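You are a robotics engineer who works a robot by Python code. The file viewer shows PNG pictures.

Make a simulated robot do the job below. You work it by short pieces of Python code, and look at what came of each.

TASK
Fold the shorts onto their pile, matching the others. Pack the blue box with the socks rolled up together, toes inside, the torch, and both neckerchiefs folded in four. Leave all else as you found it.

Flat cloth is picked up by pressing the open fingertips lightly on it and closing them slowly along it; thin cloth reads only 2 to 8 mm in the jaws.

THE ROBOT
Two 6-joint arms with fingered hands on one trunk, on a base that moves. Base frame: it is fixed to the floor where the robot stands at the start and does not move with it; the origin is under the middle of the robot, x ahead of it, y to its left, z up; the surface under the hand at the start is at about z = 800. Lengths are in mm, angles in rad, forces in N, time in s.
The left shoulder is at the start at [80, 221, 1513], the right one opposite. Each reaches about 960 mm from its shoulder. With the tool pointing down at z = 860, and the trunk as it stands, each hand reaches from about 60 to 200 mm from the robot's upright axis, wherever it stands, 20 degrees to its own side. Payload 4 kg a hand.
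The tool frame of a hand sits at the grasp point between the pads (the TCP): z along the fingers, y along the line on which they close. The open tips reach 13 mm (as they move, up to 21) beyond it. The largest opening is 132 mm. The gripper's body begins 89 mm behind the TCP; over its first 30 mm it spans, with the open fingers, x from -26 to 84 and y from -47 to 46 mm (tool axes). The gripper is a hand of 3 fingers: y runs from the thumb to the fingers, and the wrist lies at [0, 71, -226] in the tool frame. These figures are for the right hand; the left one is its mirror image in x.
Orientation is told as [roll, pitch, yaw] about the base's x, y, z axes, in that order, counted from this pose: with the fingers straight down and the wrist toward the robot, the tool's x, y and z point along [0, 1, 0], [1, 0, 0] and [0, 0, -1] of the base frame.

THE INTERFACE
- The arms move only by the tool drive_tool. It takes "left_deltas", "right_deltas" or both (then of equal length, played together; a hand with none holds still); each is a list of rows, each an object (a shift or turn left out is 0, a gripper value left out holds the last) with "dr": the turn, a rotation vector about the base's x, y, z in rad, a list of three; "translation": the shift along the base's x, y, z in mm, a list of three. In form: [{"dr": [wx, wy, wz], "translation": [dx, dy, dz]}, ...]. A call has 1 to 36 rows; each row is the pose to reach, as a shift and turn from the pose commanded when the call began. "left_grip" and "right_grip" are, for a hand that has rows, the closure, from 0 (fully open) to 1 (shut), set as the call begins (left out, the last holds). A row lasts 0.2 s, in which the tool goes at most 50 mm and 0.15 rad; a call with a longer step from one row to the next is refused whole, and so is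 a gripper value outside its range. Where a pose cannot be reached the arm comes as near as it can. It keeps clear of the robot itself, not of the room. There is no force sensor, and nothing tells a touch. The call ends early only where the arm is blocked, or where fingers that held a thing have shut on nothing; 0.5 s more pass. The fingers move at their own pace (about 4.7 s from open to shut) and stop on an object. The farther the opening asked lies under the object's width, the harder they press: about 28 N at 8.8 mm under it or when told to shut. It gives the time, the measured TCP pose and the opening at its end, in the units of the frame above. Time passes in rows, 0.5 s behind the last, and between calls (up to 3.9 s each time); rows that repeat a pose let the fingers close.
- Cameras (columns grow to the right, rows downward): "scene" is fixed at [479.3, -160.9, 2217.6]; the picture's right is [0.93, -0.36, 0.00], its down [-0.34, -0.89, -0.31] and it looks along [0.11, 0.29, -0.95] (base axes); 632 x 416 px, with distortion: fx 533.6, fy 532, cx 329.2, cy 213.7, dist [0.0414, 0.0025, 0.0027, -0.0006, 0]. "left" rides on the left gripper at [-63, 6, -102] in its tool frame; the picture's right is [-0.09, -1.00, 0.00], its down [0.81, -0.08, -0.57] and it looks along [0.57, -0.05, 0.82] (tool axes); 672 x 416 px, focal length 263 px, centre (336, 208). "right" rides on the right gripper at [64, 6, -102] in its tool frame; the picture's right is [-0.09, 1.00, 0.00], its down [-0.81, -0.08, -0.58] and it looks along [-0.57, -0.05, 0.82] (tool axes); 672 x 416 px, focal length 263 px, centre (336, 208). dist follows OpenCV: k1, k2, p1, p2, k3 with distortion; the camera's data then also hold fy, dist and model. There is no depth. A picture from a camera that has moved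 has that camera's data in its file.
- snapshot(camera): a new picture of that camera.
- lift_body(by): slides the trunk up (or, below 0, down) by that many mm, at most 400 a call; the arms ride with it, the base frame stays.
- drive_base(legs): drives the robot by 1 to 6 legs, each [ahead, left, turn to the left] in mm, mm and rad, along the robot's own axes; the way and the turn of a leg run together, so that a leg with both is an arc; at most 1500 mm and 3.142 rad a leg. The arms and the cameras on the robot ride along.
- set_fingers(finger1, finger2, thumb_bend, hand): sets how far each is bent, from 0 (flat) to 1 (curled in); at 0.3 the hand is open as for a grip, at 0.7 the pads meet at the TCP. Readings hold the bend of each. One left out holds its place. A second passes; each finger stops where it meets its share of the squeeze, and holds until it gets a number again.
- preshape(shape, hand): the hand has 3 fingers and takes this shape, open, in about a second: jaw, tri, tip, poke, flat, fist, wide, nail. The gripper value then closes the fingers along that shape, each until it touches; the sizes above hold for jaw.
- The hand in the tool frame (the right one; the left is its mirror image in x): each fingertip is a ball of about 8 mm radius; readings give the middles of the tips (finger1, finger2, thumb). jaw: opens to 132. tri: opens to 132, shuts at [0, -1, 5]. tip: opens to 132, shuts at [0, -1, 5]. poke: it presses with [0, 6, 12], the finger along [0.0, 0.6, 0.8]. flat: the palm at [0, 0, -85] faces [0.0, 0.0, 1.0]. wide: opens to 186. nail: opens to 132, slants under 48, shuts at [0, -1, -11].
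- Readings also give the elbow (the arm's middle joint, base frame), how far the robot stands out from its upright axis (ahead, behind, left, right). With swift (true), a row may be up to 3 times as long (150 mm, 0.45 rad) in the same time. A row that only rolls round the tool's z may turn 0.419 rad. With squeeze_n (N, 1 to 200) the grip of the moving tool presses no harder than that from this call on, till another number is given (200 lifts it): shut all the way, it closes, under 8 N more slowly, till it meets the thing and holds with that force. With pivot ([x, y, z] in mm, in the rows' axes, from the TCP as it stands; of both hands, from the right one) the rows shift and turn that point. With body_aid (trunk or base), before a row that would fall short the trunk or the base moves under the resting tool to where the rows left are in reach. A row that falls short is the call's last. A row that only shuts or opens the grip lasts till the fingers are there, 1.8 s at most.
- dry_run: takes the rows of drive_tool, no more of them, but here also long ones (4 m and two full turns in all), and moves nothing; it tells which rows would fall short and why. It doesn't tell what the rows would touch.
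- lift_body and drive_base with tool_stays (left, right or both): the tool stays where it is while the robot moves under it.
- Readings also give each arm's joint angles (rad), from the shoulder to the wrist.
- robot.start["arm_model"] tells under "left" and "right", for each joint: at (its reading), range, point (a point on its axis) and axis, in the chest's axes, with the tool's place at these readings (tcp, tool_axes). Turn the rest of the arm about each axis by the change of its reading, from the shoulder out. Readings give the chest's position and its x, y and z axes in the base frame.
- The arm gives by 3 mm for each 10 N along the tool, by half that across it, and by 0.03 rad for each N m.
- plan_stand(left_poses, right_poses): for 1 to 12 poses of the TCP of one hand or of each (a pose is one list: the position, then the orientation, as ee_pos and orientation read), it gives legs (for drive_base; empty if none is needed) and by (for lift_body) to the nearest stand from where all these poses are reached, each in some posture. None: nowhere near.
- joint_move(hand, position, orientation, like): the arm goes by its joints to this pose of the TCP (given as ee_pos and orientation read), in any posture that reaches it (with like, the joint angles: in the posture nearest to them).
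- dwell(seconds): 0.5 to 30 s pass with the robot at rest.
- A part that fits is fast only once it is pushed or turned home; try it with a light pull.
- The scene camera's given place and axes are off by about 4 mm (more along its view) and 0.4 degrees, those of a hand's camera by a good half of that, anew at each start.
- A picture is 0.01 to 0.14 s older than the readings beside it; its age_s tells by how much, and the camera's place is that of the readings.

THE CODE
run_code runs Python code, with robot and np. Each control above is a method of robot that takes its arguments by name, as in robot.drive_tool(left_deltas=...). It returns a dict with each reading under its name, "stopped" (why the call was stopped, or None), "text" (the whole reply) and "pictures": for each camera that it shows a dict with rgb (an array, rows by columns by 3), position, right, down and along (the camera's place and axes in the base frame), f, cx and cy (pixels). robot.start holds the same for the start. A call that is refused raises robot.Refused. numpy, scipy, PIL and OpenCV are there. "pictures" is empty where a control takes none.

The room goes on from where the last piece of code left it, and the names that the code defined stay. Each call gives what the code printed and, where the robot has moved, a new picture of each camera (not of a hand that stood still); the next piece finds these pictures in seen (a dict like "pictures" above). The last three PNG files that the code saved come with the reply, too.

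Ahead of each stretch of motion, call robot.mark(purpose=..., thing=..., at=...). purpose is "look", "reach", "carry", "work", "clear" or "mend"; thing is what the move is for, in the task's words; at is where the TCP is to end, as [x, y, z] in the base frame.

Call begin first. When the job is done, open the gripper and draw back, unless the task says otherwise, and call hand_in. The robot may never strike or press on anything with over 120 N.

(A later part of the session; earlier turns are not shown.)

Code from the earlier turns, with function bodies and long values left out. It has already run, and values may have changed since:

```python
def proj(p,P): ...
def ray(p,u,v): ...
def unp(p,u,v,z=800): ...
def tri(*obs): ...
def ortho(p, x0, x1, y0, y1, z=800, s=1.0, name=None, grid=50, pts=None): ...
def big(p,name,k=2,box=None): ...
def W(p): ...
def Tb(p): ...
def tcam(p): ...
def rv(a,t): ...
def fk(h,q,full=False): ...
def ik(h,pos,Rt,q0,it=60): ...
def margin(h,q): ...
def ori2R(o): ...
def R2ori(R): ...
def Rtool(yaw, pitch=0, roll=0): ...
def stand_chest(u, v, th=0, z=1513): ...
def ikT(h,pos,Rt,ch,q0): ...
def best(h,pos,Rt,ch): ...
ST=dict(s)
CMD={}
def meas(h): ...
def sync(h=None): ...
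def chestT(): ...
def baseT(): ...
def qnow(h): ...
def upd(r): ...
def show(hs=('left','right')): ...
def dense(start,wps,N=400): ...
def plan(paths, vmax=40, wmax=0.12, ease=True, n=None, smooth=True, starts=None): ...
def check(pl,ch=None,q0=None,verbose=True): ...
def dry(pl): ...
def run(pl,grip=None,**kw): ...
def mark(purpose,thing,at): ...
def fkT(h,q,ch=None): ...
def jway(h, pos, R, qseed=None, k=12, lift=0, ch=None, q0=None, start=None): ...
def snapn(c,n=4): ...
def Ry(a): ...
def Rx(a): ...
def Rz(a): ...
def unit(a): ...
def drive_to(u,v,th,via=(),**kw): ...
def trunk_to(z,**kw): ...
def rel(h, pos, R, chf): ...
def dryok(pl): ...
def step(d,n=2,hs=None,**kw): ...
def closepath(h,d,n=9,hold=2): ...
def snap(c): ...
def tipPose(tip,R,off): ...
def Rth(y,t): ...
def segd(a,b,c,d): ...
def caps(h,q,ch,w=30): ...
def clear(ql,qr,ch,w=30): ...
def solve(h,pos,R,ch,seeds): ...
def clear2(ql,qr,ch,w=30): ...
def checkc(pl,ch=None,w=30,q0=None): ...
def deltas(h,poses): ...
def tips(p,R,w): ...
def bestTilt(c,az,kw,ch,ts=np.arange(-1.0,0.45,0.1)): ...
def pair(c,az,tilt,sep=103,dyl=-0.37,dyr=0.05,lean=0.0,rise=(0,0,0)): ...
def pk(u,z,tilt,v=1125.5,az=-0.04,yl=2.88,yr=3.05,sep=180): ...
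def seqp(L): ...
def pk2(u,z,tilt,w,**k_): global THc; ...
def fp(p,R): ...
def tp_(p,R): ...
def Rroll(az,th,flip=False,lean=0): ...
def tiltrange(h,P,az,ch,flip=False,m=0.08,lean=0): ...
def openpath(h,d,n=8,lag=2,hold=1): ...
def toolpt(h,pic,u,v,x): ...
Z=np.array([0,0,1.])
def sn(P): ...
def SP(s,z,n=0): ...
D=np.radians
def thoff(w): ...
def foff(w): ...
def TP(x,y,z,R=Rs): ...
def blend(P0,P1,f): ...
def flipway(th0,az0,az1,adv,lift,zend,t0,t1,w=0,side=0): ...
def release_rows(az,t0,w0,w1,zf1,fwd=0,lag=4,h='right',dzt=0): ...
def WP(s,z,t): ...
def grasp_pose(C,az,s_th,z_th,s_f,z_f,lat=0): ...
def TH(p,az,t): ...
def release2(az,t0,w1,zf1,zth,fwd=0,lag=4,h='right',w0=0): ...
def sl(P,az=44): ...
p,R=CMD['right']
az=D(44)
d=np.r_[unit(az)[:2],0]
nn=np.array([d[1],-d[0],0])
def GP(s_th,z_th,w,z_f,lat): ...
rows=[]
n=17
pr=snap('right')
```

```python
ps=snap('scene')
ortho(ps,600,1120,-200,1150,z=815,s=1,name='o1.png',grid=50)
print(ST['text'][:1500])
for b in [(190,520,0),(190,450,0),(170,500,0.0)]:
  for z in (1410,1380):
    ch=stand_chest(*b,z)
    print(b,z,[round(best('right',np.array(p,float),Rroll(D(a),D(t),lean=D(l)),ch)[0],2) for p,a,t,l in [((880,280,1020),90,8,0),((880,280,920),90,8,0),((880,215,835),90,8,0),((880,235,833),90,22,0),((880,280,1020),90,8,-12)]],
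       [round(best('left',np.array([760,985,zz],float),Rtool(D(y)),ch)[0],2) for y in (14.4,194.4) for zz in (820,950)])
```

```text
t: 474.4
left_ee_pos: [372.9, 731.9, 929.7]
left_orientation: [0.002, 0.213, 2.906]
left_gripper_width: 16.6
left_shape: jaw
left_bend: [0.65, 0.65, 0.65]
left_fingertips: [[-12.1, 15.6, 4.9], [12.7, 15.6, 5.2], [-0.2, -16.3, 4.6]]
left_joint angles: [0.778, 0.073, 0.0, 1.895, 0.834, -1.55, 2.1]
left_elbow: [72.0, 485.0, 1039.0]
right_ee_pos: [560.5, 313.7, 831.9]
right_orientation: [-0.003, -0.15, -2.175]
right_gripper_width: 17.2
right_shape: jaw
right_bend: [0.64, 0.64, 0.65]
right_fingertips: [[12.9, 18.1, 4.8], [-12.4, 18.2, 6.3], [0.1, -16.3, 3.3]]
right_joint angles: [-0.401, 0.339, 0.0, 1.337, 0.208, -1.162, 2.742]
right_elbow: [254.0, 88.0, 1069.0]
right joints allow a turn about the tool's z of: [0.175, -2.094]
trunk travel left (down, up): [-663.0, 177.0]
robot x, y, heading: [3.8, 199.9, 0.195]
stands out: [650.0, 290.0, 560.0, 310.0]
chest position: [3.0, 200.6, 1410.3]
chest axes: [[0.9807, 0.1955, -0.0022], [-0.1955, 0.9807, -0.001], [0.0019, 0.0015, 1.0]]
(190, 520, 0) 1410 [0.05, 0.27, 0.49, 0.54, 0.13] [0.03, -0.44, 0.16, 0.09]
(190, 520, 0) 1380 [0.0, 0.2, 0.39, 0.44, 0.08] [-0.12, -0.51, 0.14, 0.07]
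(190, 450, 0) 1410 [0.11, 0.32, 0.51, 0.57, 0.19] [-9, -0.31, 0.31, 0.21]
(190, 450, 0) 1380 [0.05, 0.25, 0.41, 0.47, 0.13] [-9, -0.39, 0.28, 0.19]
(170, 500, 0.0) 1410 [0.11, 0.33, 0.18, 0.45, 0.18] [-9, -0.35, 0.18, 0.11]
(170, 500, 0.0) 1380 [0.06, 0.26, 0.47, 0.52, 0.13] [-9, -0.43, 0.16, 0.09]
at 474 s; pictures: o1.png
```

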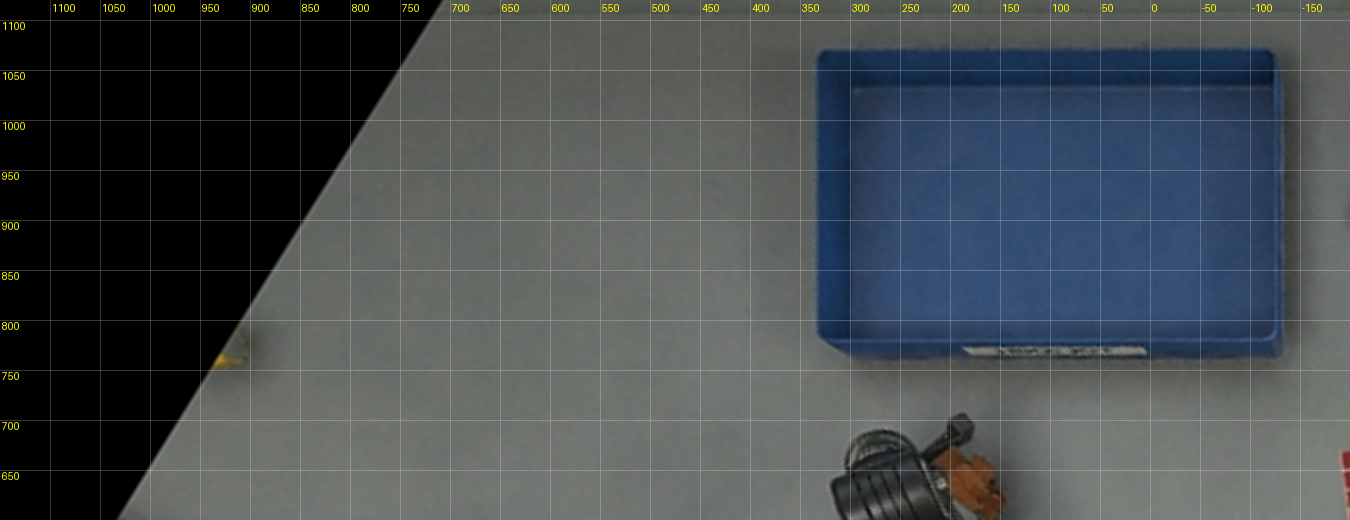

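```python
chf=stand_chest(185,215,0,1410.3)
over=(np.array([885,272,1005.]),Rroll(D(90),D(8),lean=D(-8)))
print([round(best('right',np.array(p,float),Rroll(D(a),D(t),lean=D(l)),chf)[0],2) for p,a,t,l in [((885,272,1005),90,8,-8),((885,272,920),90,8,-4),((885,205,840),90,8,0),((885,230,835),90,22,0)]])
pre=rel('right',*over,chf); print(pre[0])
p,R=CMD['right']
pl=plan({'right':[(p+np.array([-6,-6,45.]),R),(p+np.array([5,0,130.]),Rroll(D(58),D(8),lean=D(-3))),pre]},vmax=28,wmax=0.1)
check(pl); checkc(pl)
```

```text
[0.48, 0.68, -9, -9]
[ 734.7  249.3 1006.1]
right rows 13 min margin 0.25 at 1 max dq 0.12 err 0.0002 q end [-0.39, 0.79, 1.07, 0.47, -1.53, 1.96] low elbow [ 263.6   35.3 1069.2]
clear (307, 'upper', 'upper', 12)
at 474 s; pictures: none, as the robot has not moved
```

```python
for b in [(185,215),(200,260),(200,300),(200,350)]:
  for z in (1410,1380):
    chf=stand_chest(*b,0,z)
    print(b,z,[[round(best('right',np.array(p,float),Rroll(D(a),D(t),lean=D(l)),chf)[0],2) for p,a,t in [((880,272,1005),90,8),((880,205,840),90,8),((880,230,835),90,22),((880,195,825),90,0)]] for l in (0,-6)])
```

```text
(185, 215) 1410 [[0.44, 0.32, -9, 0.18], [0.46, 0.66, -9, 0.64]]
(185, 215) 1380 [[0.38, 0.59, -9, 0.57], [0.4, 0.69, 0.5, 0.71]]
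(200, 260) 1410 [[0.33, 0.65, 0.37, 0.64], [0.36, 0.67, 0.68, 0.69]]
(200, 260) 1380 [[0.27, 0.56, 0.61, 0.58], [0.3, 0.59, 0.64, 0.61]]
(200, 300) 1410 [[0.28, 0.59, 0.57, 0.61], [0.31, 0.62, 0.69, 0.63]]
(200, 300) 1380 [[0.22, 0.5, 0.58, 0.52], [0.25, 0.54, 0.59, 0.56]]
(200, 350) 1410 [[0.21, 0.53, 0.62, 0.55], [0.25, 0.56, 0.63, 0.57]]
(200, 350) 1380 [[0.16, 0.45, 0.51, 0.47], [0.19, 0.48, 0.53, 0.5]]
at 474 s; pictures: none, as the robot has not moved
```

```python
chf=stand_chest(197,290,0,1410.3)
over=(np.array([880,268,1000.]),Rroll(D(90),D(8),lean=D(-4)))
pre=rel('right',*over,chf); print(pre[0])
p,R=CMD['right']
pl=plan({'right':[(p+np.array([-8,-8,45.]),R),(p+np.array([25,-12,125.]),Rroll(D(58),D(8),lean=D(-2))),pre]},vmax=25,wmax=0.1)
check(pl)
mark('carry','socks roll',[880,230,835])
run(pl); show()
ps=snap('scene'); pr=snap('right'); big(pr,'r1.png',2); big(ps,'s1.png',4,(250,120,450,280))
```

```text
[ 717.4  170.4 1001.2]
right rows 13 min margin 0.25 at 1 max dq 0.10 err 0.0001 q end [-0.27, 0.7, 1.22, 0.52, -1.69, 1.93] low elbow [ 261.9   34.6 1068.4]
left pos [510.9 643.4 929.6] err [0.  0.2 0. ] ori [0.0, 0.21, 2.71] w 16.6 q [0.78, 0.07, 1.9, 0.83, -1.55, 2.1]
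right pos [ 717.9  169.8 1001.8] err [ 0.5 -0.6  0.6] ori [0.07, -0.14, -1.57] w 17.0 q [-0.26, 0.69, 1.25, 0.53, -1.7, 1.94]
t 477.5 base [43.438, 195.16, -0.005] chest z 1410.2
at 478 s; pictures: scene, right, r1.png, s1.png
```

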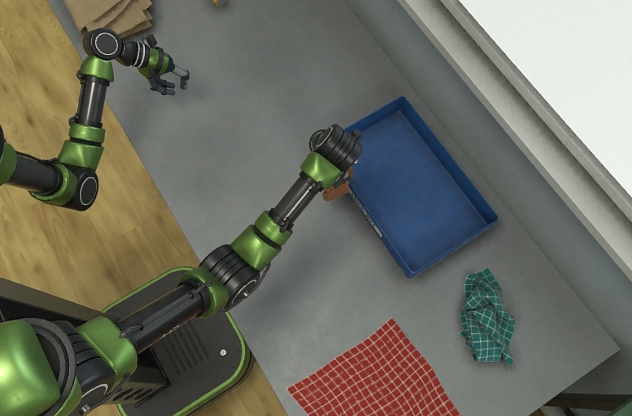

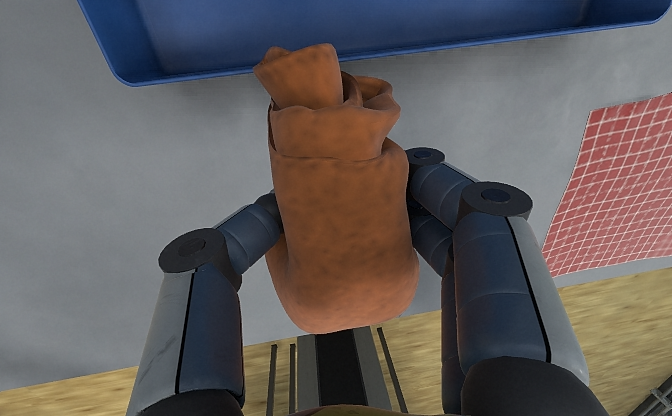

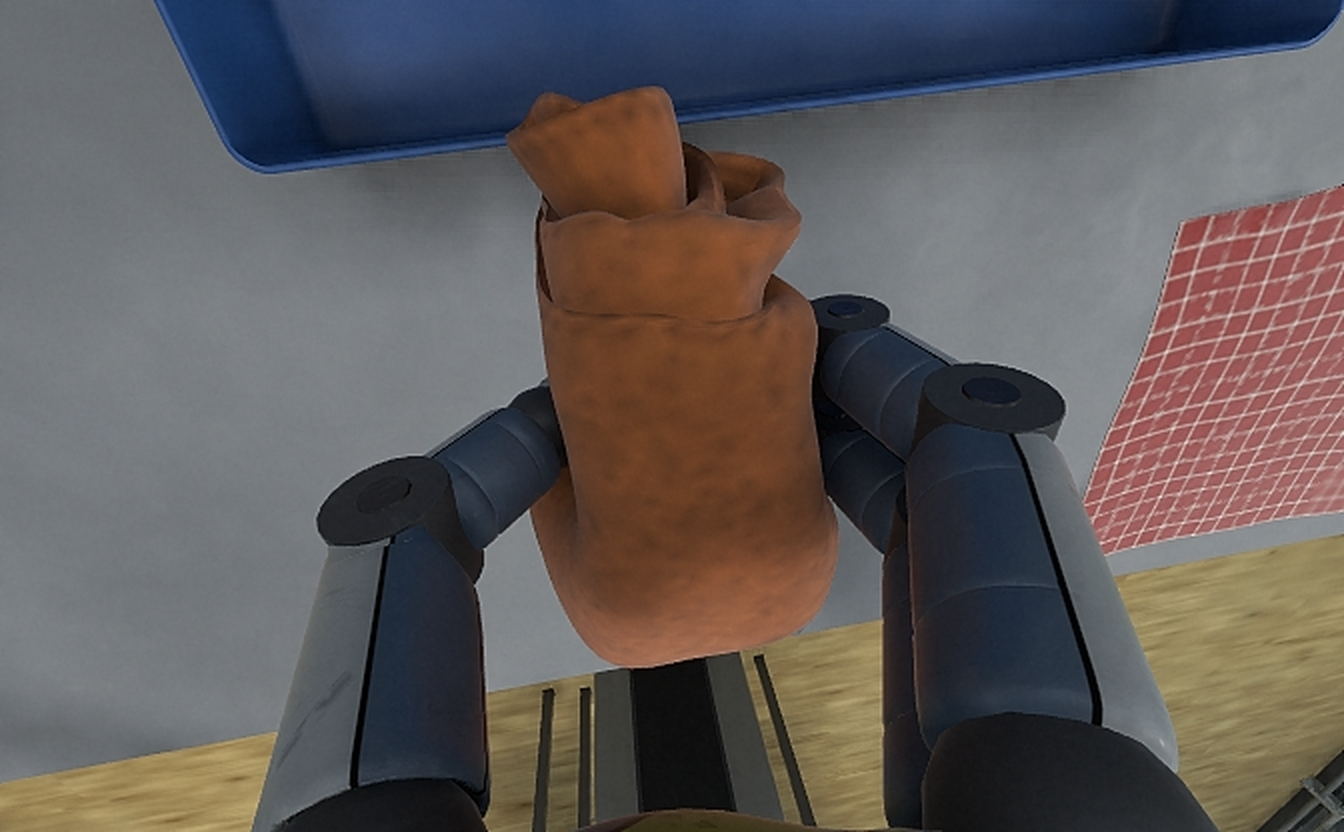

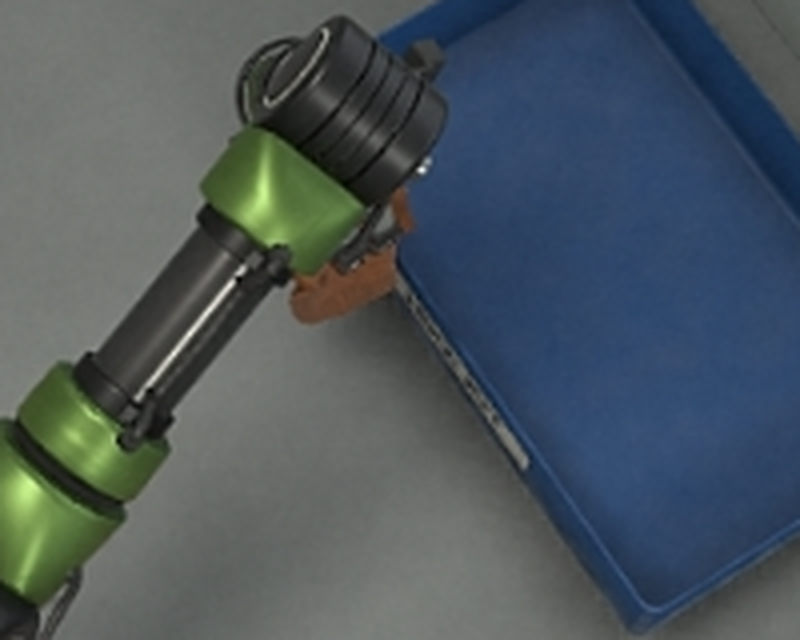

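```python
pl_=snap('left'); big(pl_,'l0.png',2)
# tail end on the scene ray
for px in [(250+305/4,120+320/4),(250+395/4,120+288/4)]:
    print([np.round(unp(ps,*px,z)).tolist() for z in (880,900,920,940)])
r=drive_to(197,290,0); ps=snap('scene'); sync(); show()
pr=snap('right'); big(pr,'r1.png',2); big(ps,'s1.png',4,(270,60,470,220))
```

```text
[[686.0, 153.0, 880.0], [683.0, 147.0, 900.0], [679.0, 141.0, 920.0], [675.0, 135.0, 940.0]]
[[749.0, 140.0, 880.0], [745.0, 135.0, 900.0], [740.0, 129.0, 920.0], [735.0, 123.0, 940.0]]
left pos [659.4 739.3 930.1] err [0. 0. 0.] ori [0.0, 0.21, 2.71] w 16.6 q [0.78, 0.07, 1.9, 0.83, -1.55, 2.1]
right pos [ 868.9  266.7 1002. ] err [0. 0. 0.] ori [0.07, -0.14, -1.57] w 16.9 q [-0.26, 0.69, 1.25, 0.53, -1.7, 1.94]
t 480.2 base [188.87, 289.957, 0.005] chest z 1410.3
at 480 s; pictures: scene, right, left, l0.png, r1.png, s1.png
```

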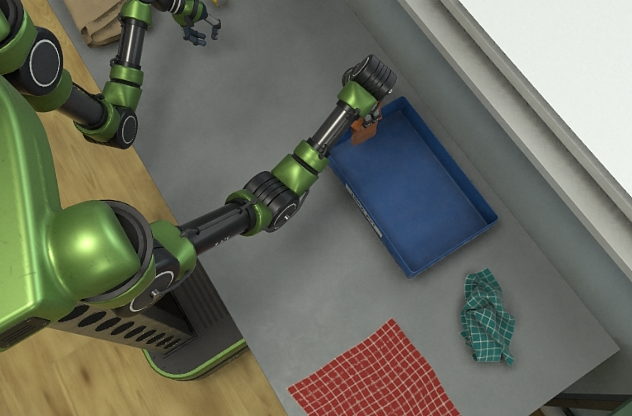

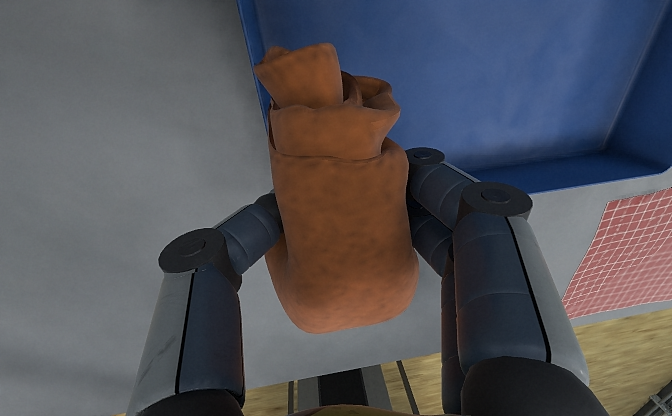

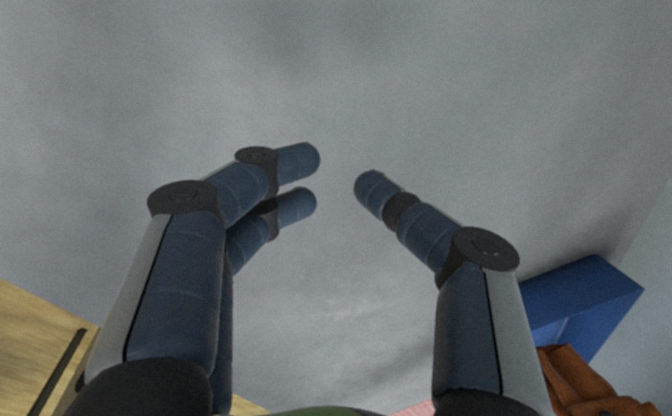

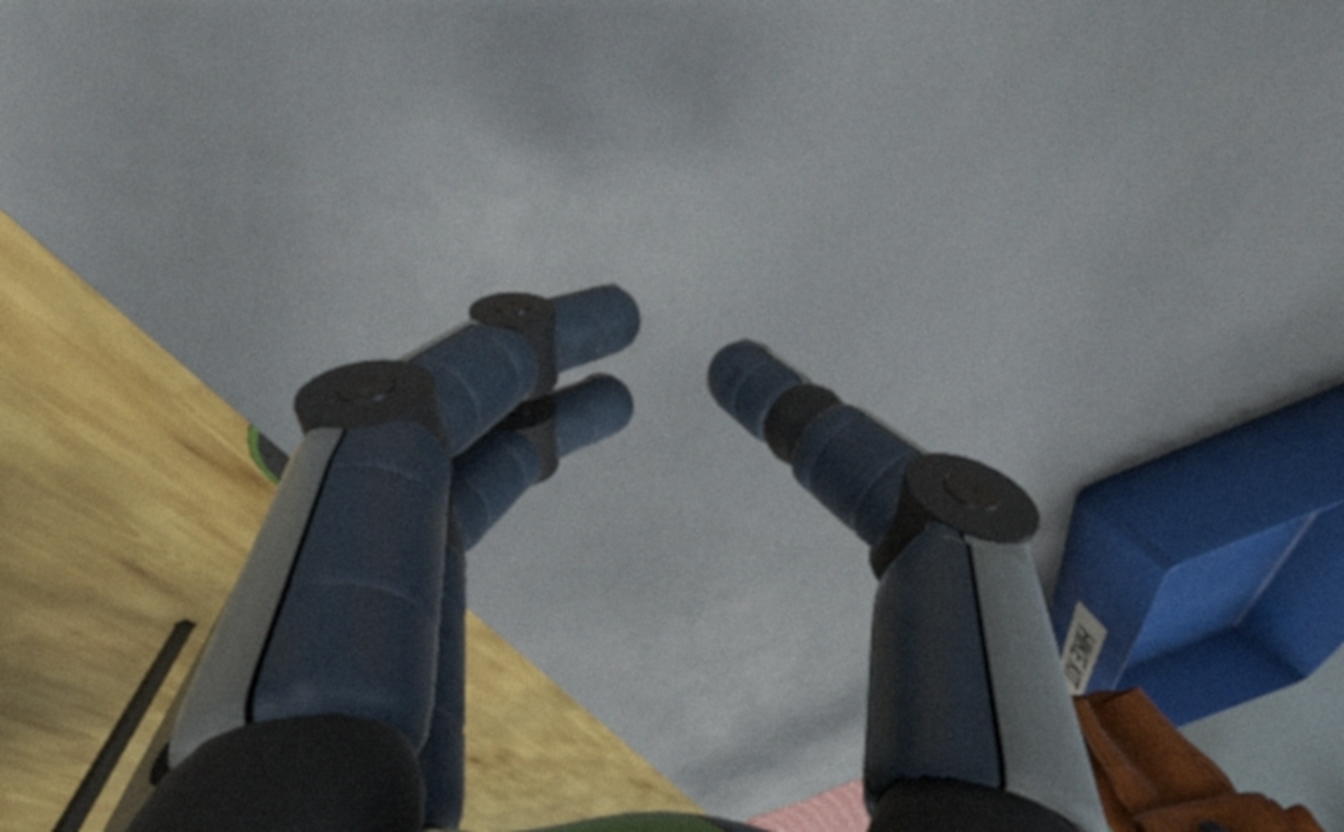

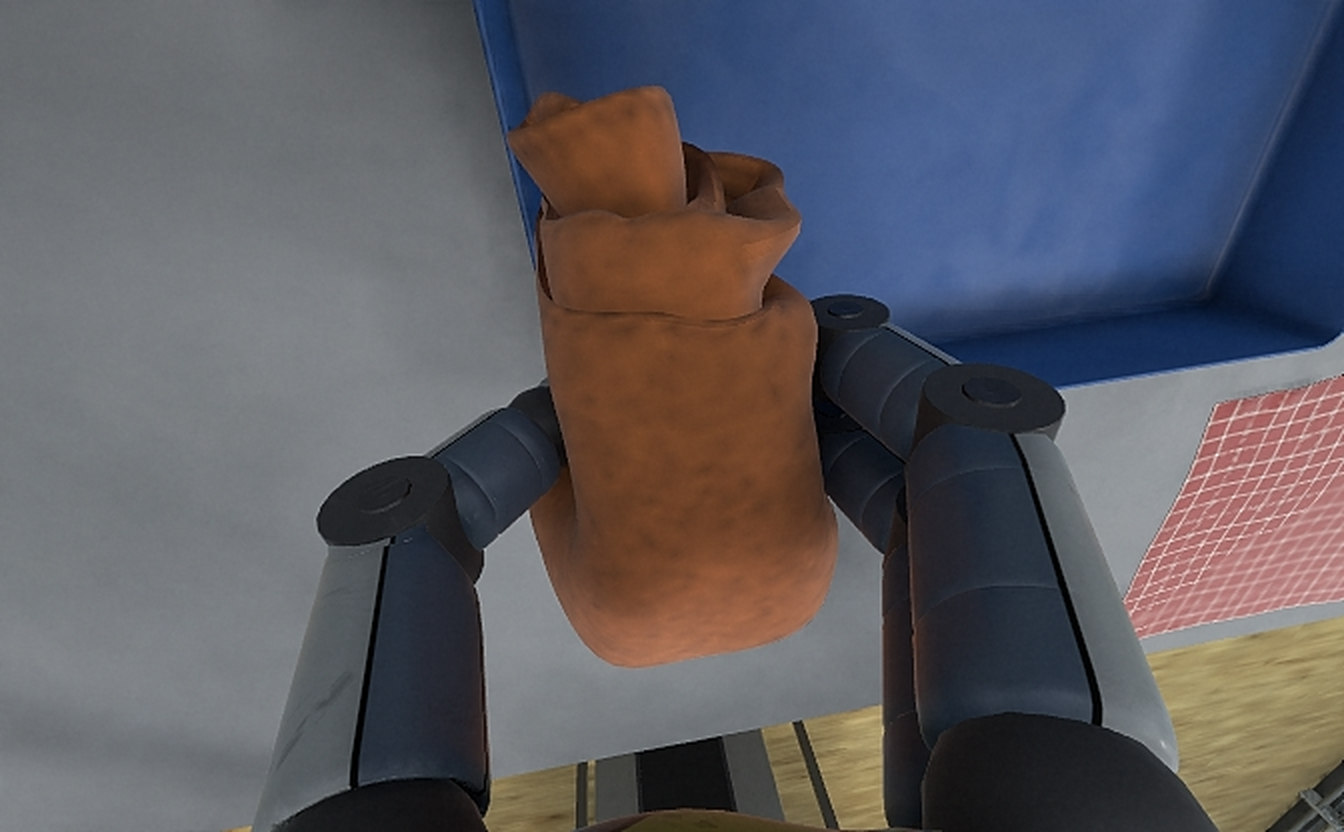

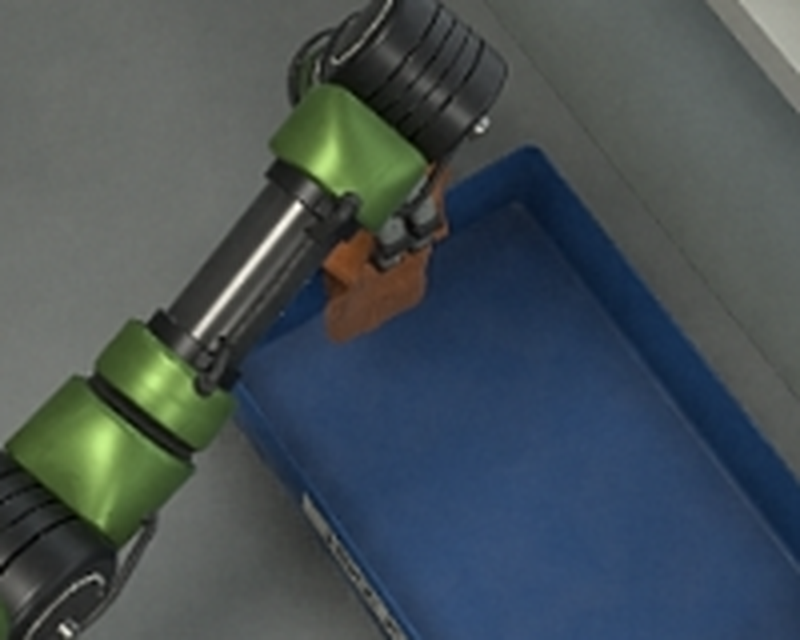

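```python
for px in [(270+337/4,60+340/4),(270+420/4,60+303/4)]:
    print([np.round(unp(ps,*px,z)).tolist() for z in (880,900,920,940)])
pl2=snap('left')
for px in [(270+337/4,60+340/4),(270+420/4,60+303/4)]:
    print([np.round(proj(pl2,unp(ps,*px,z))).tolist() for z in (880,900,920,940)])
big(pl2,'l0.png',5,(500,290,672,416))
# box rim from the right camera
print(np.round(unp(pr,474/2,0,882)),np.round(unp(pr,535/2,265/2,882)),np.round(unp(pr,1060/2,388/2,882)))
```

```text
[[838.0, 248.0, 880.0], [832.0, 241.0, 900.0], [826.0, 233.0, 920.0], [820.0, 226.0, 940.0]]
[[902.0, 241.0, 880.0], [895.0, 234.0, 900.0], [888.0, 226.0, 920.0], [881.0, 219.0, 940.0]]
[[515.0, 352.0], [520.0, 366.0], [525.0, 382.0], [531.0, 399.0]]
[[549.0, 340.0], [554.0, 355.0], [560.0, 370.0], [566.0, 386.0]]
[958. 308. 882.] [871. 308. 882.] [771.  45. 882.]
at 481 s; pictures: l0.png
```

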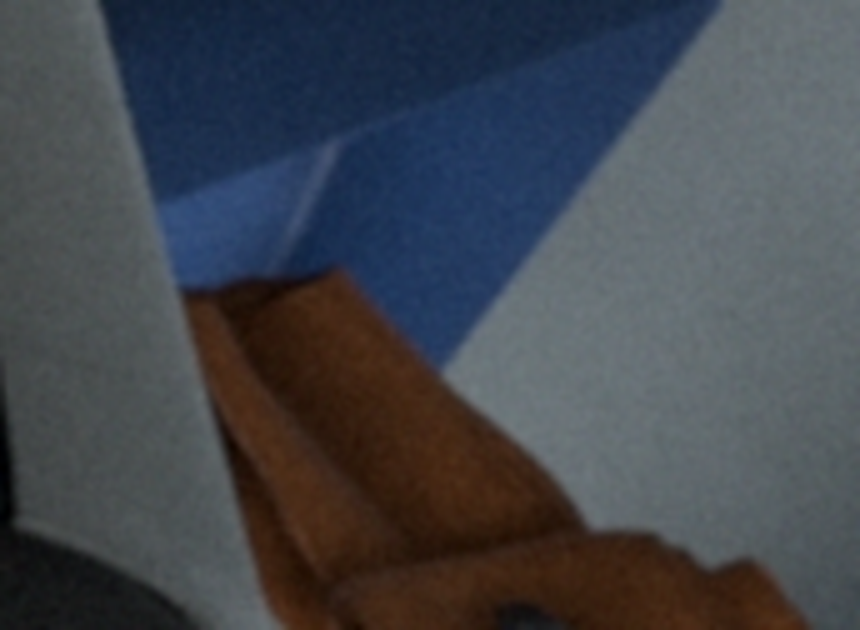

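```python
Rr=lambda t,l=-4: Rroll(D(90),D(t),lean=D(l))
wp=[(np.array([882,282,945.]),Rr(8)),(np.array([884,270,922.]),Rr(8)),(np.array([884,243,910.]),Rr(8)),(np.array([884,214,890.]),Rr(8)),(np.array([884,196,866.]),Rr(8)),(np.array([884,192,850.]),Rr(10))]
pl=plan({'right':wp},vmax=15)
check(pl); run(pl); show()
ps=snap('scene'); pr=snap('right'); big(pr,'r1.png',2); big(ps,'s1.png',4,(290,70,490,230))
```

```text
right rows 15 min margin 0.33 at 0 max dq 0.05 err 0.0000 q end [-0.15, 0.69, 0.81, 0.52, -1.38, 1.63] low elbow [ 529.8  110.7 1142. ]
left pos [660.2 739.7 929.7] err [ 0.8  0.4 -0.4] ori [0.0, 0.21, 2.71] w 16.6 q [0.78, 0.07, 1.9, 0.83, -1.55, 2.1]
right pos [884.5 192.  849.2] err [ 0.5  0.  -0.8] ori [0.07, -0.18, -1.57] w 16.9 q [-0.15, 0.66, 0.86, 0.52, -1.4, 1.64]
t 484.4 base [188.772, 289.977, 0.005] chest z 1410.3
at 484 s; pictures: scene, right, r1.png, s1.png
```

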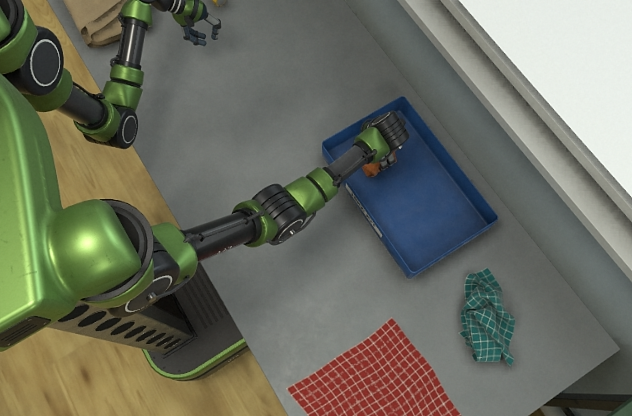

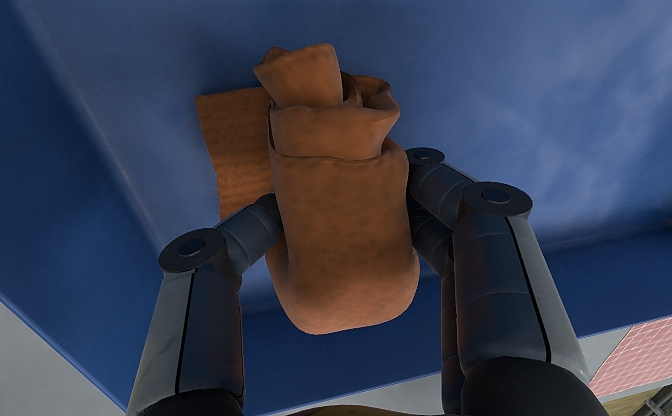

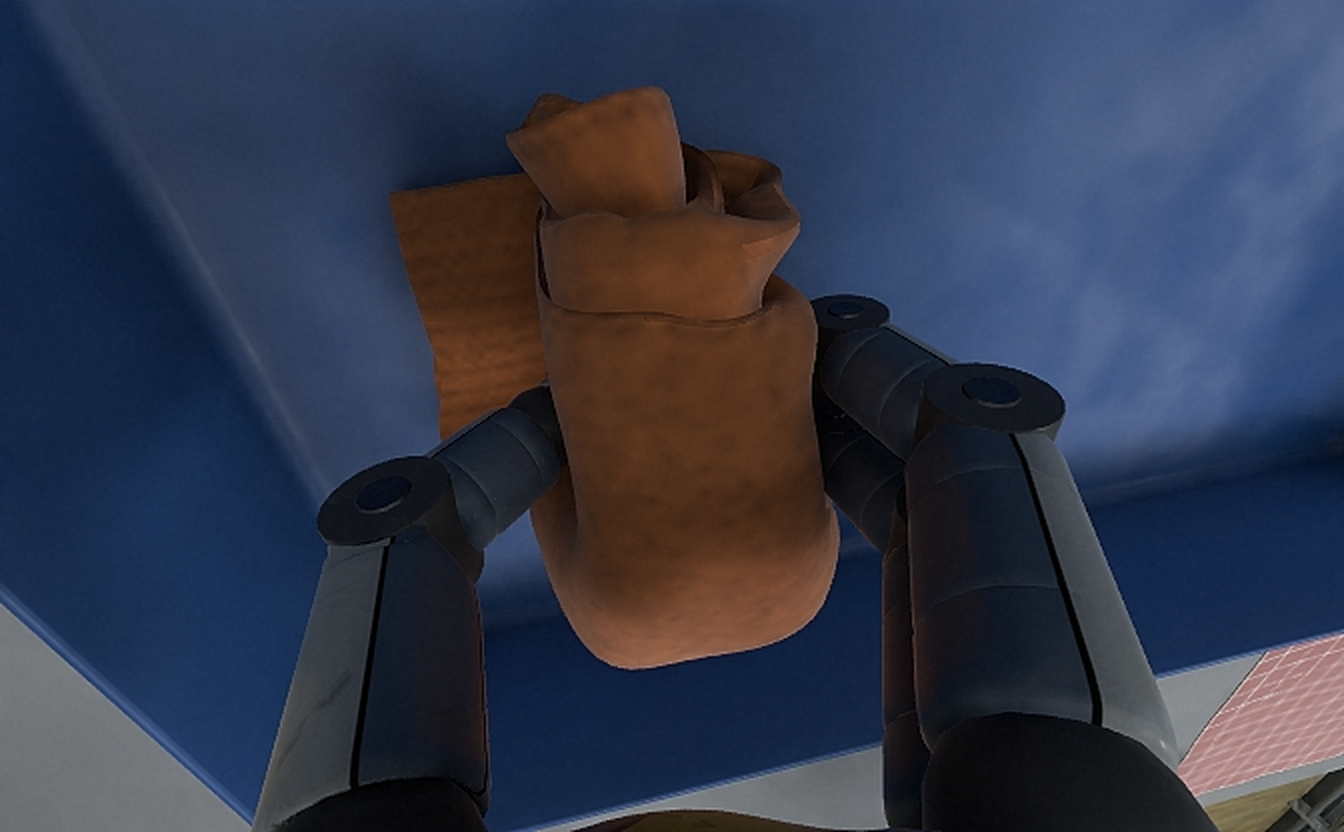

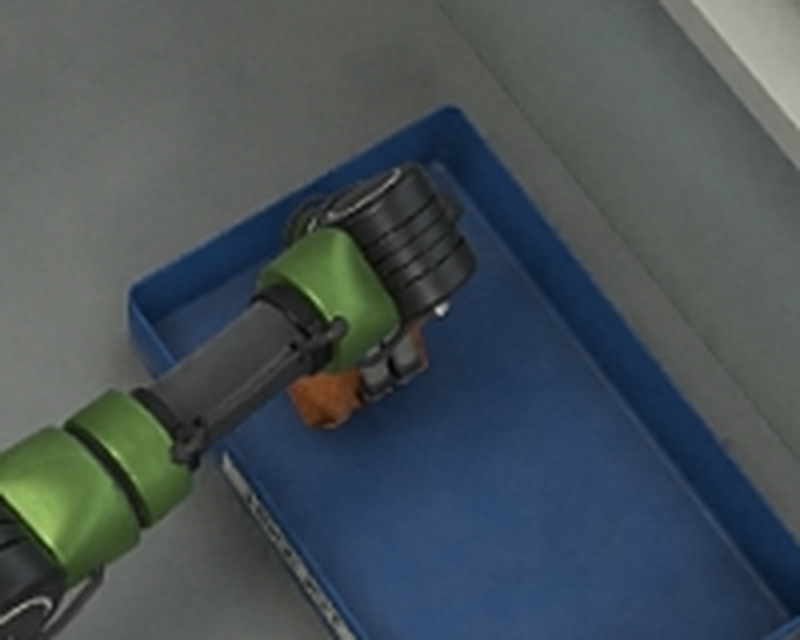

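```python
print(np.round(unp(pr,390/2,193/2,807)),np.round(unp(pr,438/2,400/2,807)))
P1=(np.array([884,219,838.]),Rr(18))
pl=plan({'right':[(np.array([884,208,846.]),Rr(15)),P1]},vmax=8)
check(pl); run(pl)
th0=P1[0]+P1[1]@thoff(17); f0=P1[0]+P1[1]@foff(17); print(th0,f0)
rows=[]; n=17
for i in range(n+2):
    f=np.clip((i-0.5)/n,0,1); w=17+(110-17)*f
    g=np.clip(f/0.6,0,1)
    zt=th0[2]+(829-th0[2])*g; zf=f0[2]+(827-f0[2])*np.clip((f-0.1)/0.7,0,1)
    t=np.arcsin((zf-zt+1)/(w+16.2))
    rows.append(tipPose(np.array([th0[0],th0[1]+24*f,zt]),Rroll(D(90),t,lean=D(-4)),thoff(w)))
check({'right':rows})
mark('clear','socks roll',rows[-1][0])
run({'right':rows},grip={'right':1-110/132}); show()
ps=snap('scene'); pr=snap('right'); big(pr,'r1.png',2); big(ps,'s1.png',4,(290,70,490,230))
```

```text
[927. 250. 807.] [871. 257. 807.]
right rows 6 min margin 0.62 at 5 max dq 0.05 err 0.0000 q end [-0.25, 0.76, 0.65, 0.38, -1.28, 1.7] low elbow [ 534.2  112.2 1145.6]
[884.3 234.  828.6] [884.4 202.1 837.9]
right rows 19 min margin 0.62 at 0 max dq 0.06 err 0.0002 q end [-0.09, 0.69, 0.73, 0.72, -1.35, 1.49] low elbow [ 537.    92.4 1145.8]
left pos [660.3 739.5 929.8] err [ 0.8  0.1 -0.3] ori [0.0, 0.21, 2.71] w 16.6 q [0.78, 0.07, 1.9, 0.83, -1.55, 2.1]
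right pos [884.6 194.4 832.4] err [ 0.6  0.1 -0.4] ori [0.07, 0.01, -1.57] w 109.5 q [-0.09, 0.67, 0.77, 0.71, -1.36, 1.51]
t 490.5 base [188.772, 289.977, 0.005] chest z 1410.3
at 491 s; pictures: scene, right, r1.png, s1.png
```

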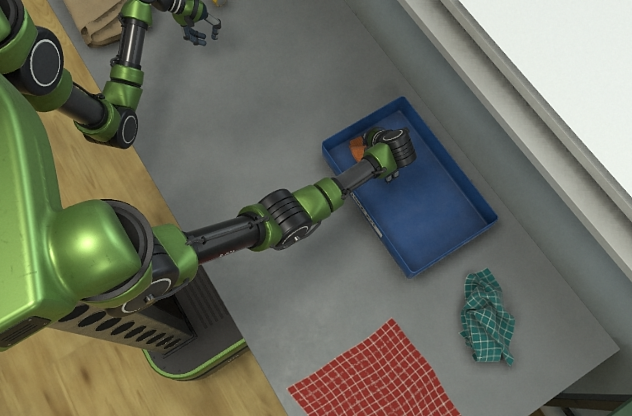

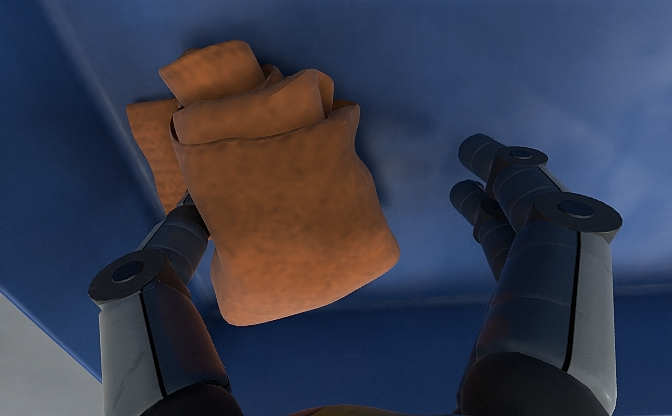

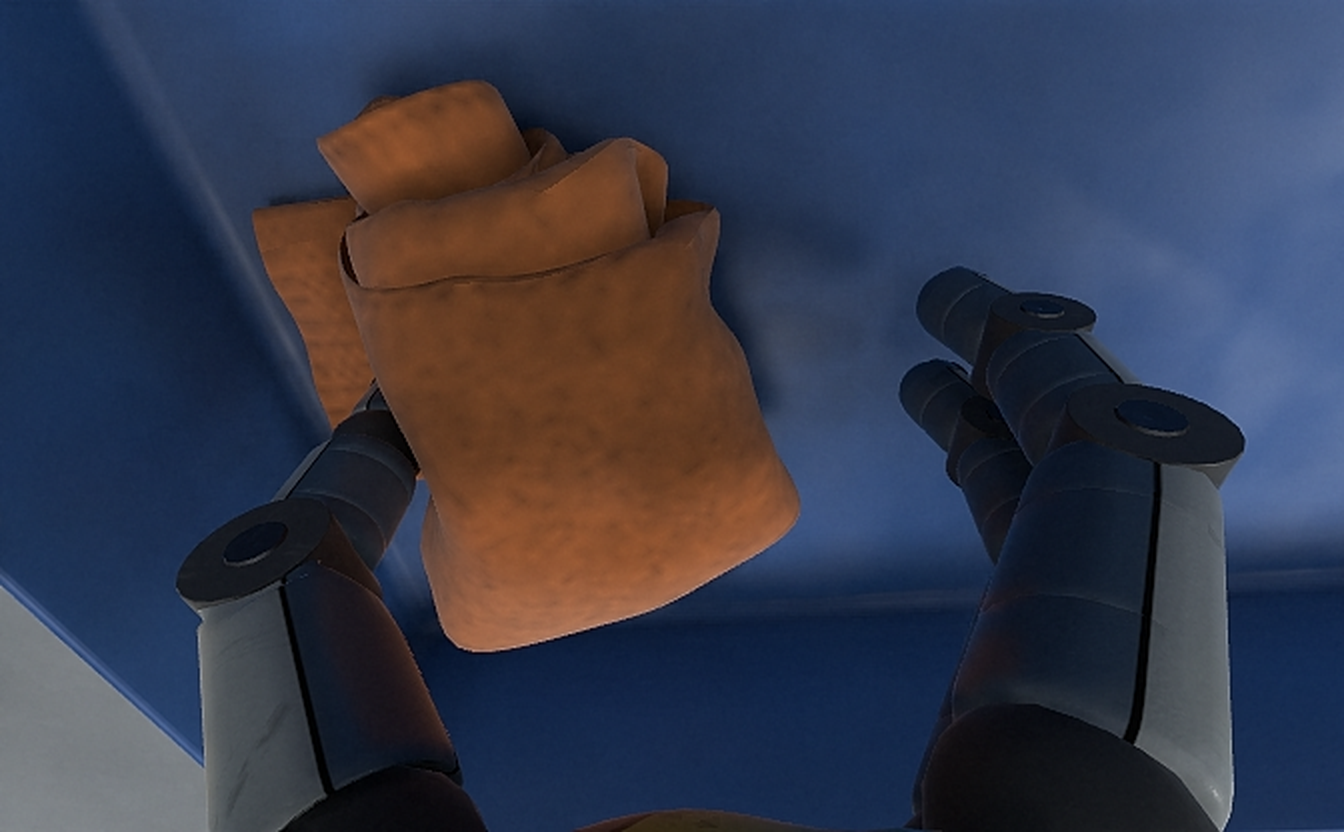

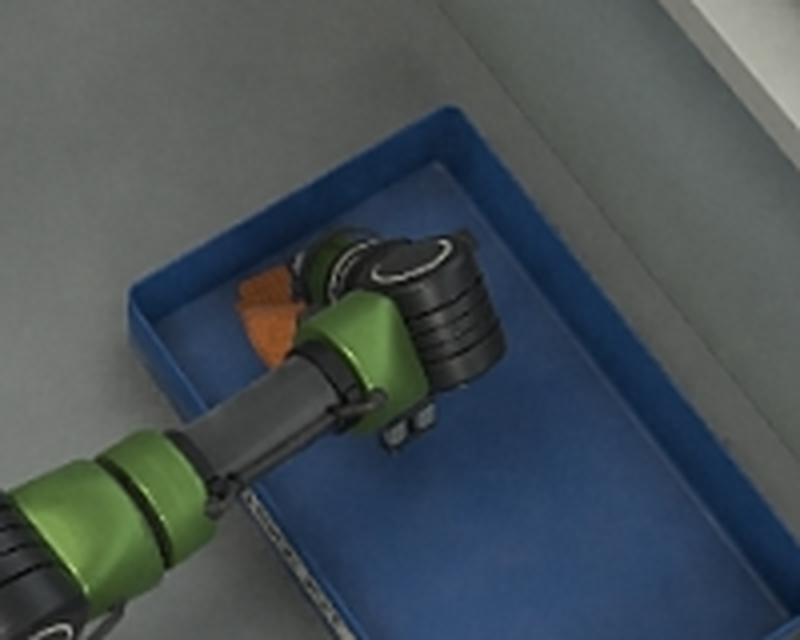

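```python
for nm,(x,y) in dict(n1=(345,260),n2=(380,385),n3=(430,490),cuff=(253,210),cuff2=(330,425),rear=(750,370),fl=(300,380)).items():
    print(nm,[np.round(unp(pr,x/2,y/2,z)).tolist() for z in (806,830,845,860)])
print([np.round(t) for t in tips(*CMD['right'],110)])
# thumb knuckle
print([np.round(unp(pr,178/2,590/2,z)).tolist() for z in (860,875,890)])
print(np.round(unp(pr,0,575/2,882)),np.round(unp(pr,200/2,758/2,882)))
ortho(ps,760,1060,80,340,z=830,s=3,name='o1.png',grid=20)
```

```text
n1 [[914.0, 274.0, 806.0], [919.0, 258.0, 830.0], [922.0, 248.0, 845.0], [925.0, 239.0, 860.0]]
n2 [[879.0, 279.0, 806.0], [890.0, 262.0, 830.0], [897.0, 252.0, 845.0], [904.0, 241.0, 860.0]]
n3 [[840.0, 277.0, 806.0], [859.0, 261.0, 830.0], [870.0, 251.0, 845.0], [882.0, 240.0, 860.0]]
cuff [[927.0, 291.0, 806.0], [930.0, 272.0, 830.0], [931.0, 260.0, 845.0], [933.0, 249.0, 860.0]]
cuff2 [[867.0, 299.0, 806.0], [880.0, 279.0, 830.0], [889.0, 266.0, 845.0], [897.0, 253.0, 860.0]]
rear [[874.0, 174.0, 806.0], [887.0, 176.0, 830.0], [894.0, 178.0, 845.0], [902.0, 180.0, 860.0]]
fl [[882.0, 301.0, 806.0], [893.0, 280.0, 830.0], [900.0, 267.0, 845.0], [906.0, 254.0, 860.0]]
[array([896., 132., 828.]), array([872., 132., 826.]), array([884., 258., 829.])]
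[[859.0, 305.0, 860.0], [875.0, 282.0, 875.0], [891.0, 260.0, 890.0]]
[888. 298. 882.] [833. 297. 882.]
at 491 s; pictures: o1.png
```

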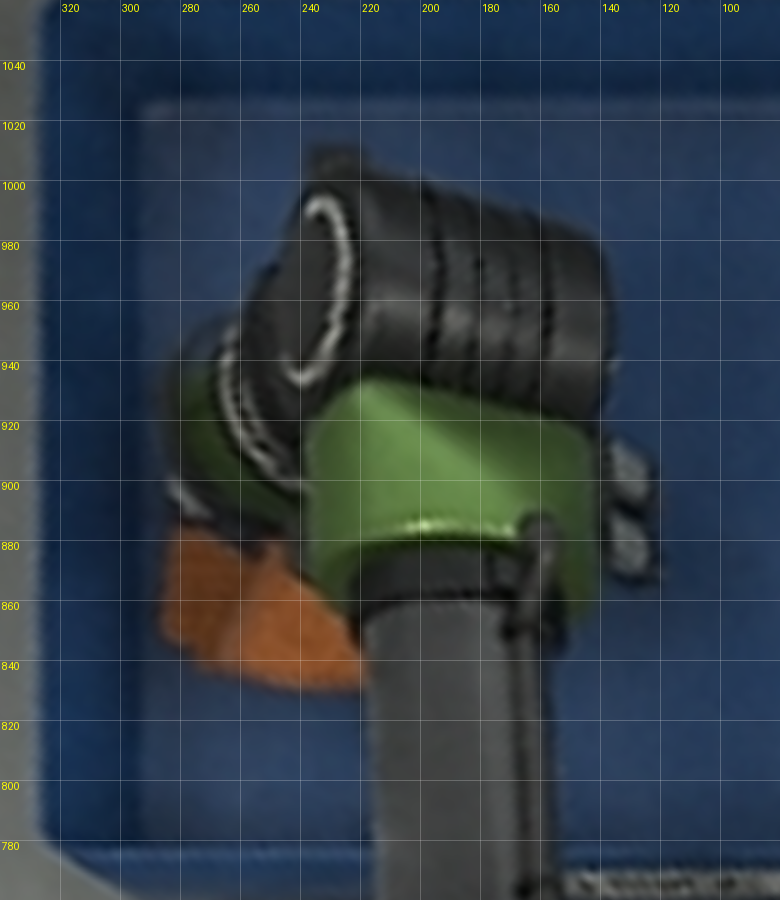

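```python
def FP(vf,zf,zt,w=110,u=884):
    t=np.arcsin((zf-zt+1)/(w+16.2))
    return tipPose(np.array([u,vf,zf],float),Rroll(D(90),t,lean=D(-4)),foff(w))
wp=[FP(147,826,830),FP(152,827,850),FP(160,831,880),FP(170,836,898)]
for x in wp: print([np.round(t).tolist() for t in tips(*x,110)][::2], np.round(x[0]+x[1]@np.array([0,-80,-45])))
pl=plan({'right':wp},vmax=10,wmax=0.06); check(pl)
mark('work','socks roll (roll onto the cuffs)',wp[-1][0])
run(pl); show()
ps=snap('scene'); pr=snap('right'); big(pr,'r1.png',2); ortho(ps,760,1060,80,340,z=830,s=3,name='o1.png',grid=20)
```

```text
[[896.0, 147.0, 827.0], [884.0, 273.0, 830.0]] [880. 288. 880.]
[[896.0, 152.0, 828.0], [884.0, 276.0, 850.0]] [880. 284. 901.]
[[896.0, 160.0, 832.0], [884.0, 276.0, 880.0]] [880. 273. 932.]
[[896.0, 170.0, 837.0], [884.0, 280.0, 898.0]] [880. 270. 949.]
right rows 12 min margin 0.55 at 11 max dq 0.06 err 0.0002 q end [0.03, 0.72, 0.61, 1.22, -1.46, 1.28] low elbow [ 537.1   85.2 1145.5]
left pos [660.3 739.4 929.8] err [ 0.8  0.  -0.3] ori [0.0, 0.21, 2.71] w 16.6 q [0.78, 0.07, 1.9, 0.83, -1.55, 2.1]
right pos [883.9 222.5 870.1] err [ 0.3  0.4 -0.7] ori [0.07, 0.5, -1.57] w 109.5 q [0.03, 0.69, 0.67, 1.22, -1.47, 1.31]
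t 494.0 base [188.772, 289.977, 0.005] chest z 1410.2
at 494 s; pictures: scene, right, r1.png, o1.png
```

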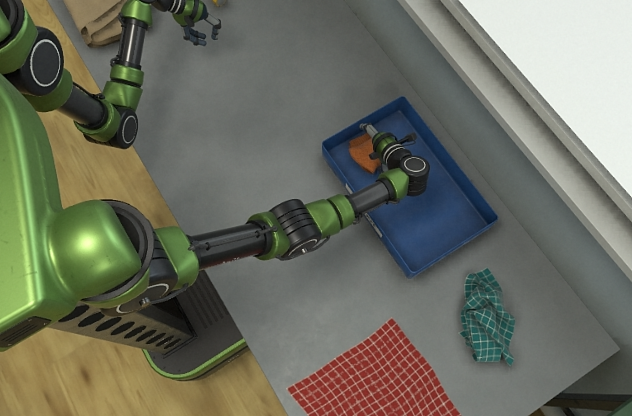

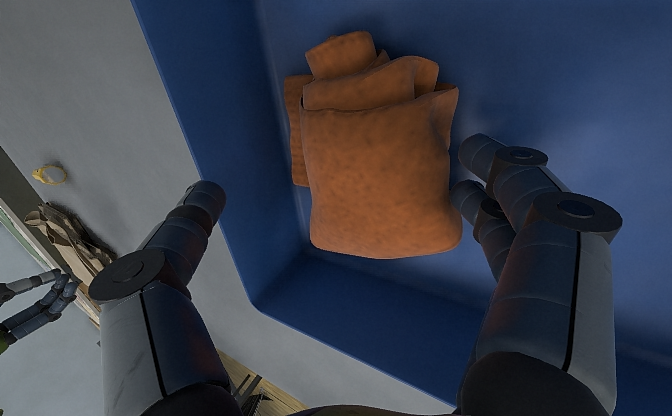

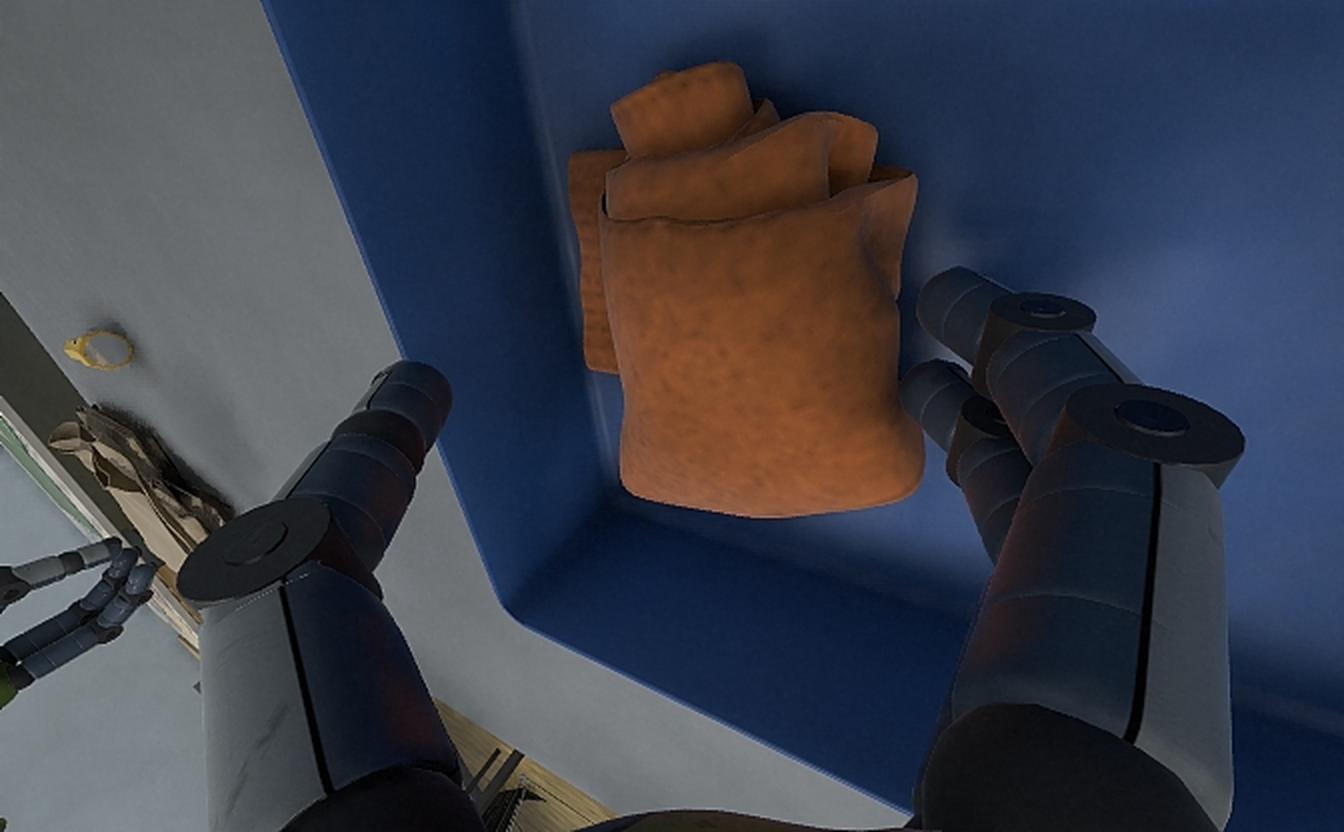

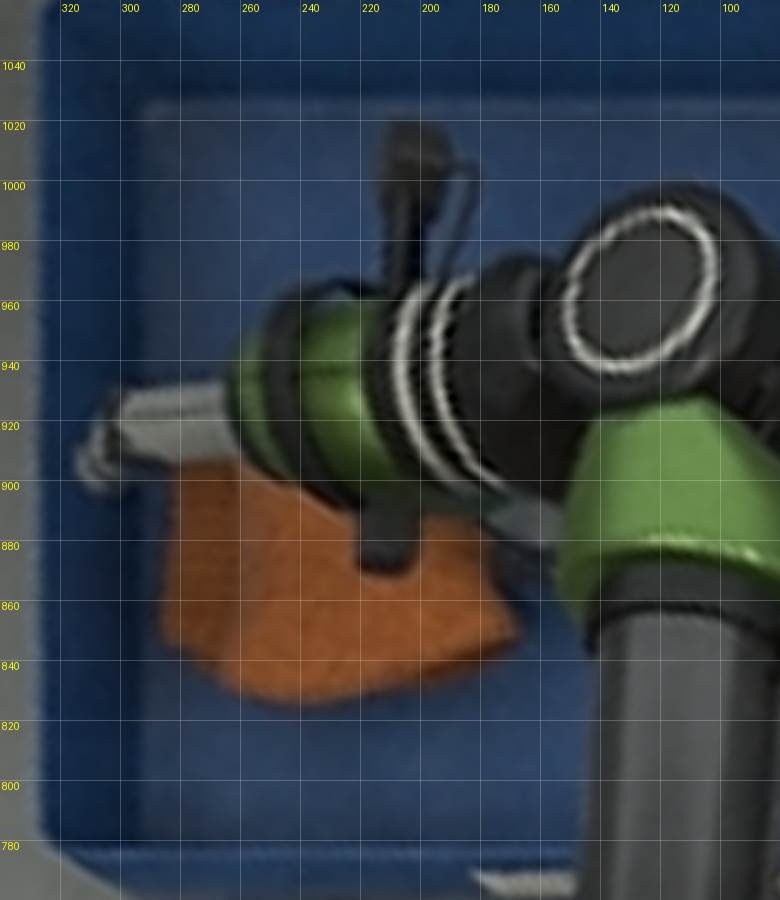

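```python
wp=[FP(190,839,901),FP(210,846,906),FP(226,853,910)]
pl=plan({'right':wp},vmax=6,wmax=0.06); check(pl)
run(pl); show()
ps=snap('scene'); pr=snap('right'); big(pr,'r1.png',2); ortho(ps,760,1060,80,340,z=830,s=3,name='o1.png',grid=20)
```

```text
right rows 12 min margin 0.55 at 0 max dq 0.06 err 0.0002 q end [-0.08, 0.69, 0.73, 1.18, -1.38, 1.42] low elbow [ 536.6   89.8 1145.1]
left pos [660.2 739.5 929.8] err [ 0.7  0.2 -0.3] ori [0.0, 0.21, 2.71] w 16.6 q [0.78, 0.07, 1.9, 0.83, -1.55, 2.1]
right pos [883.7 280.2 884.9] err [ 0.1  0.6 -0.6] ori [0.07, 0.45, -1.57] w 109.5 q [-0.08, 0.66, 0.78, 1.17, -1.39, 1.44]
t 496.9 base [188.772, 289.977, 0.005] chest z 1410.2
at 497 s; pictures: scene, right, r1.png, o1.png
```

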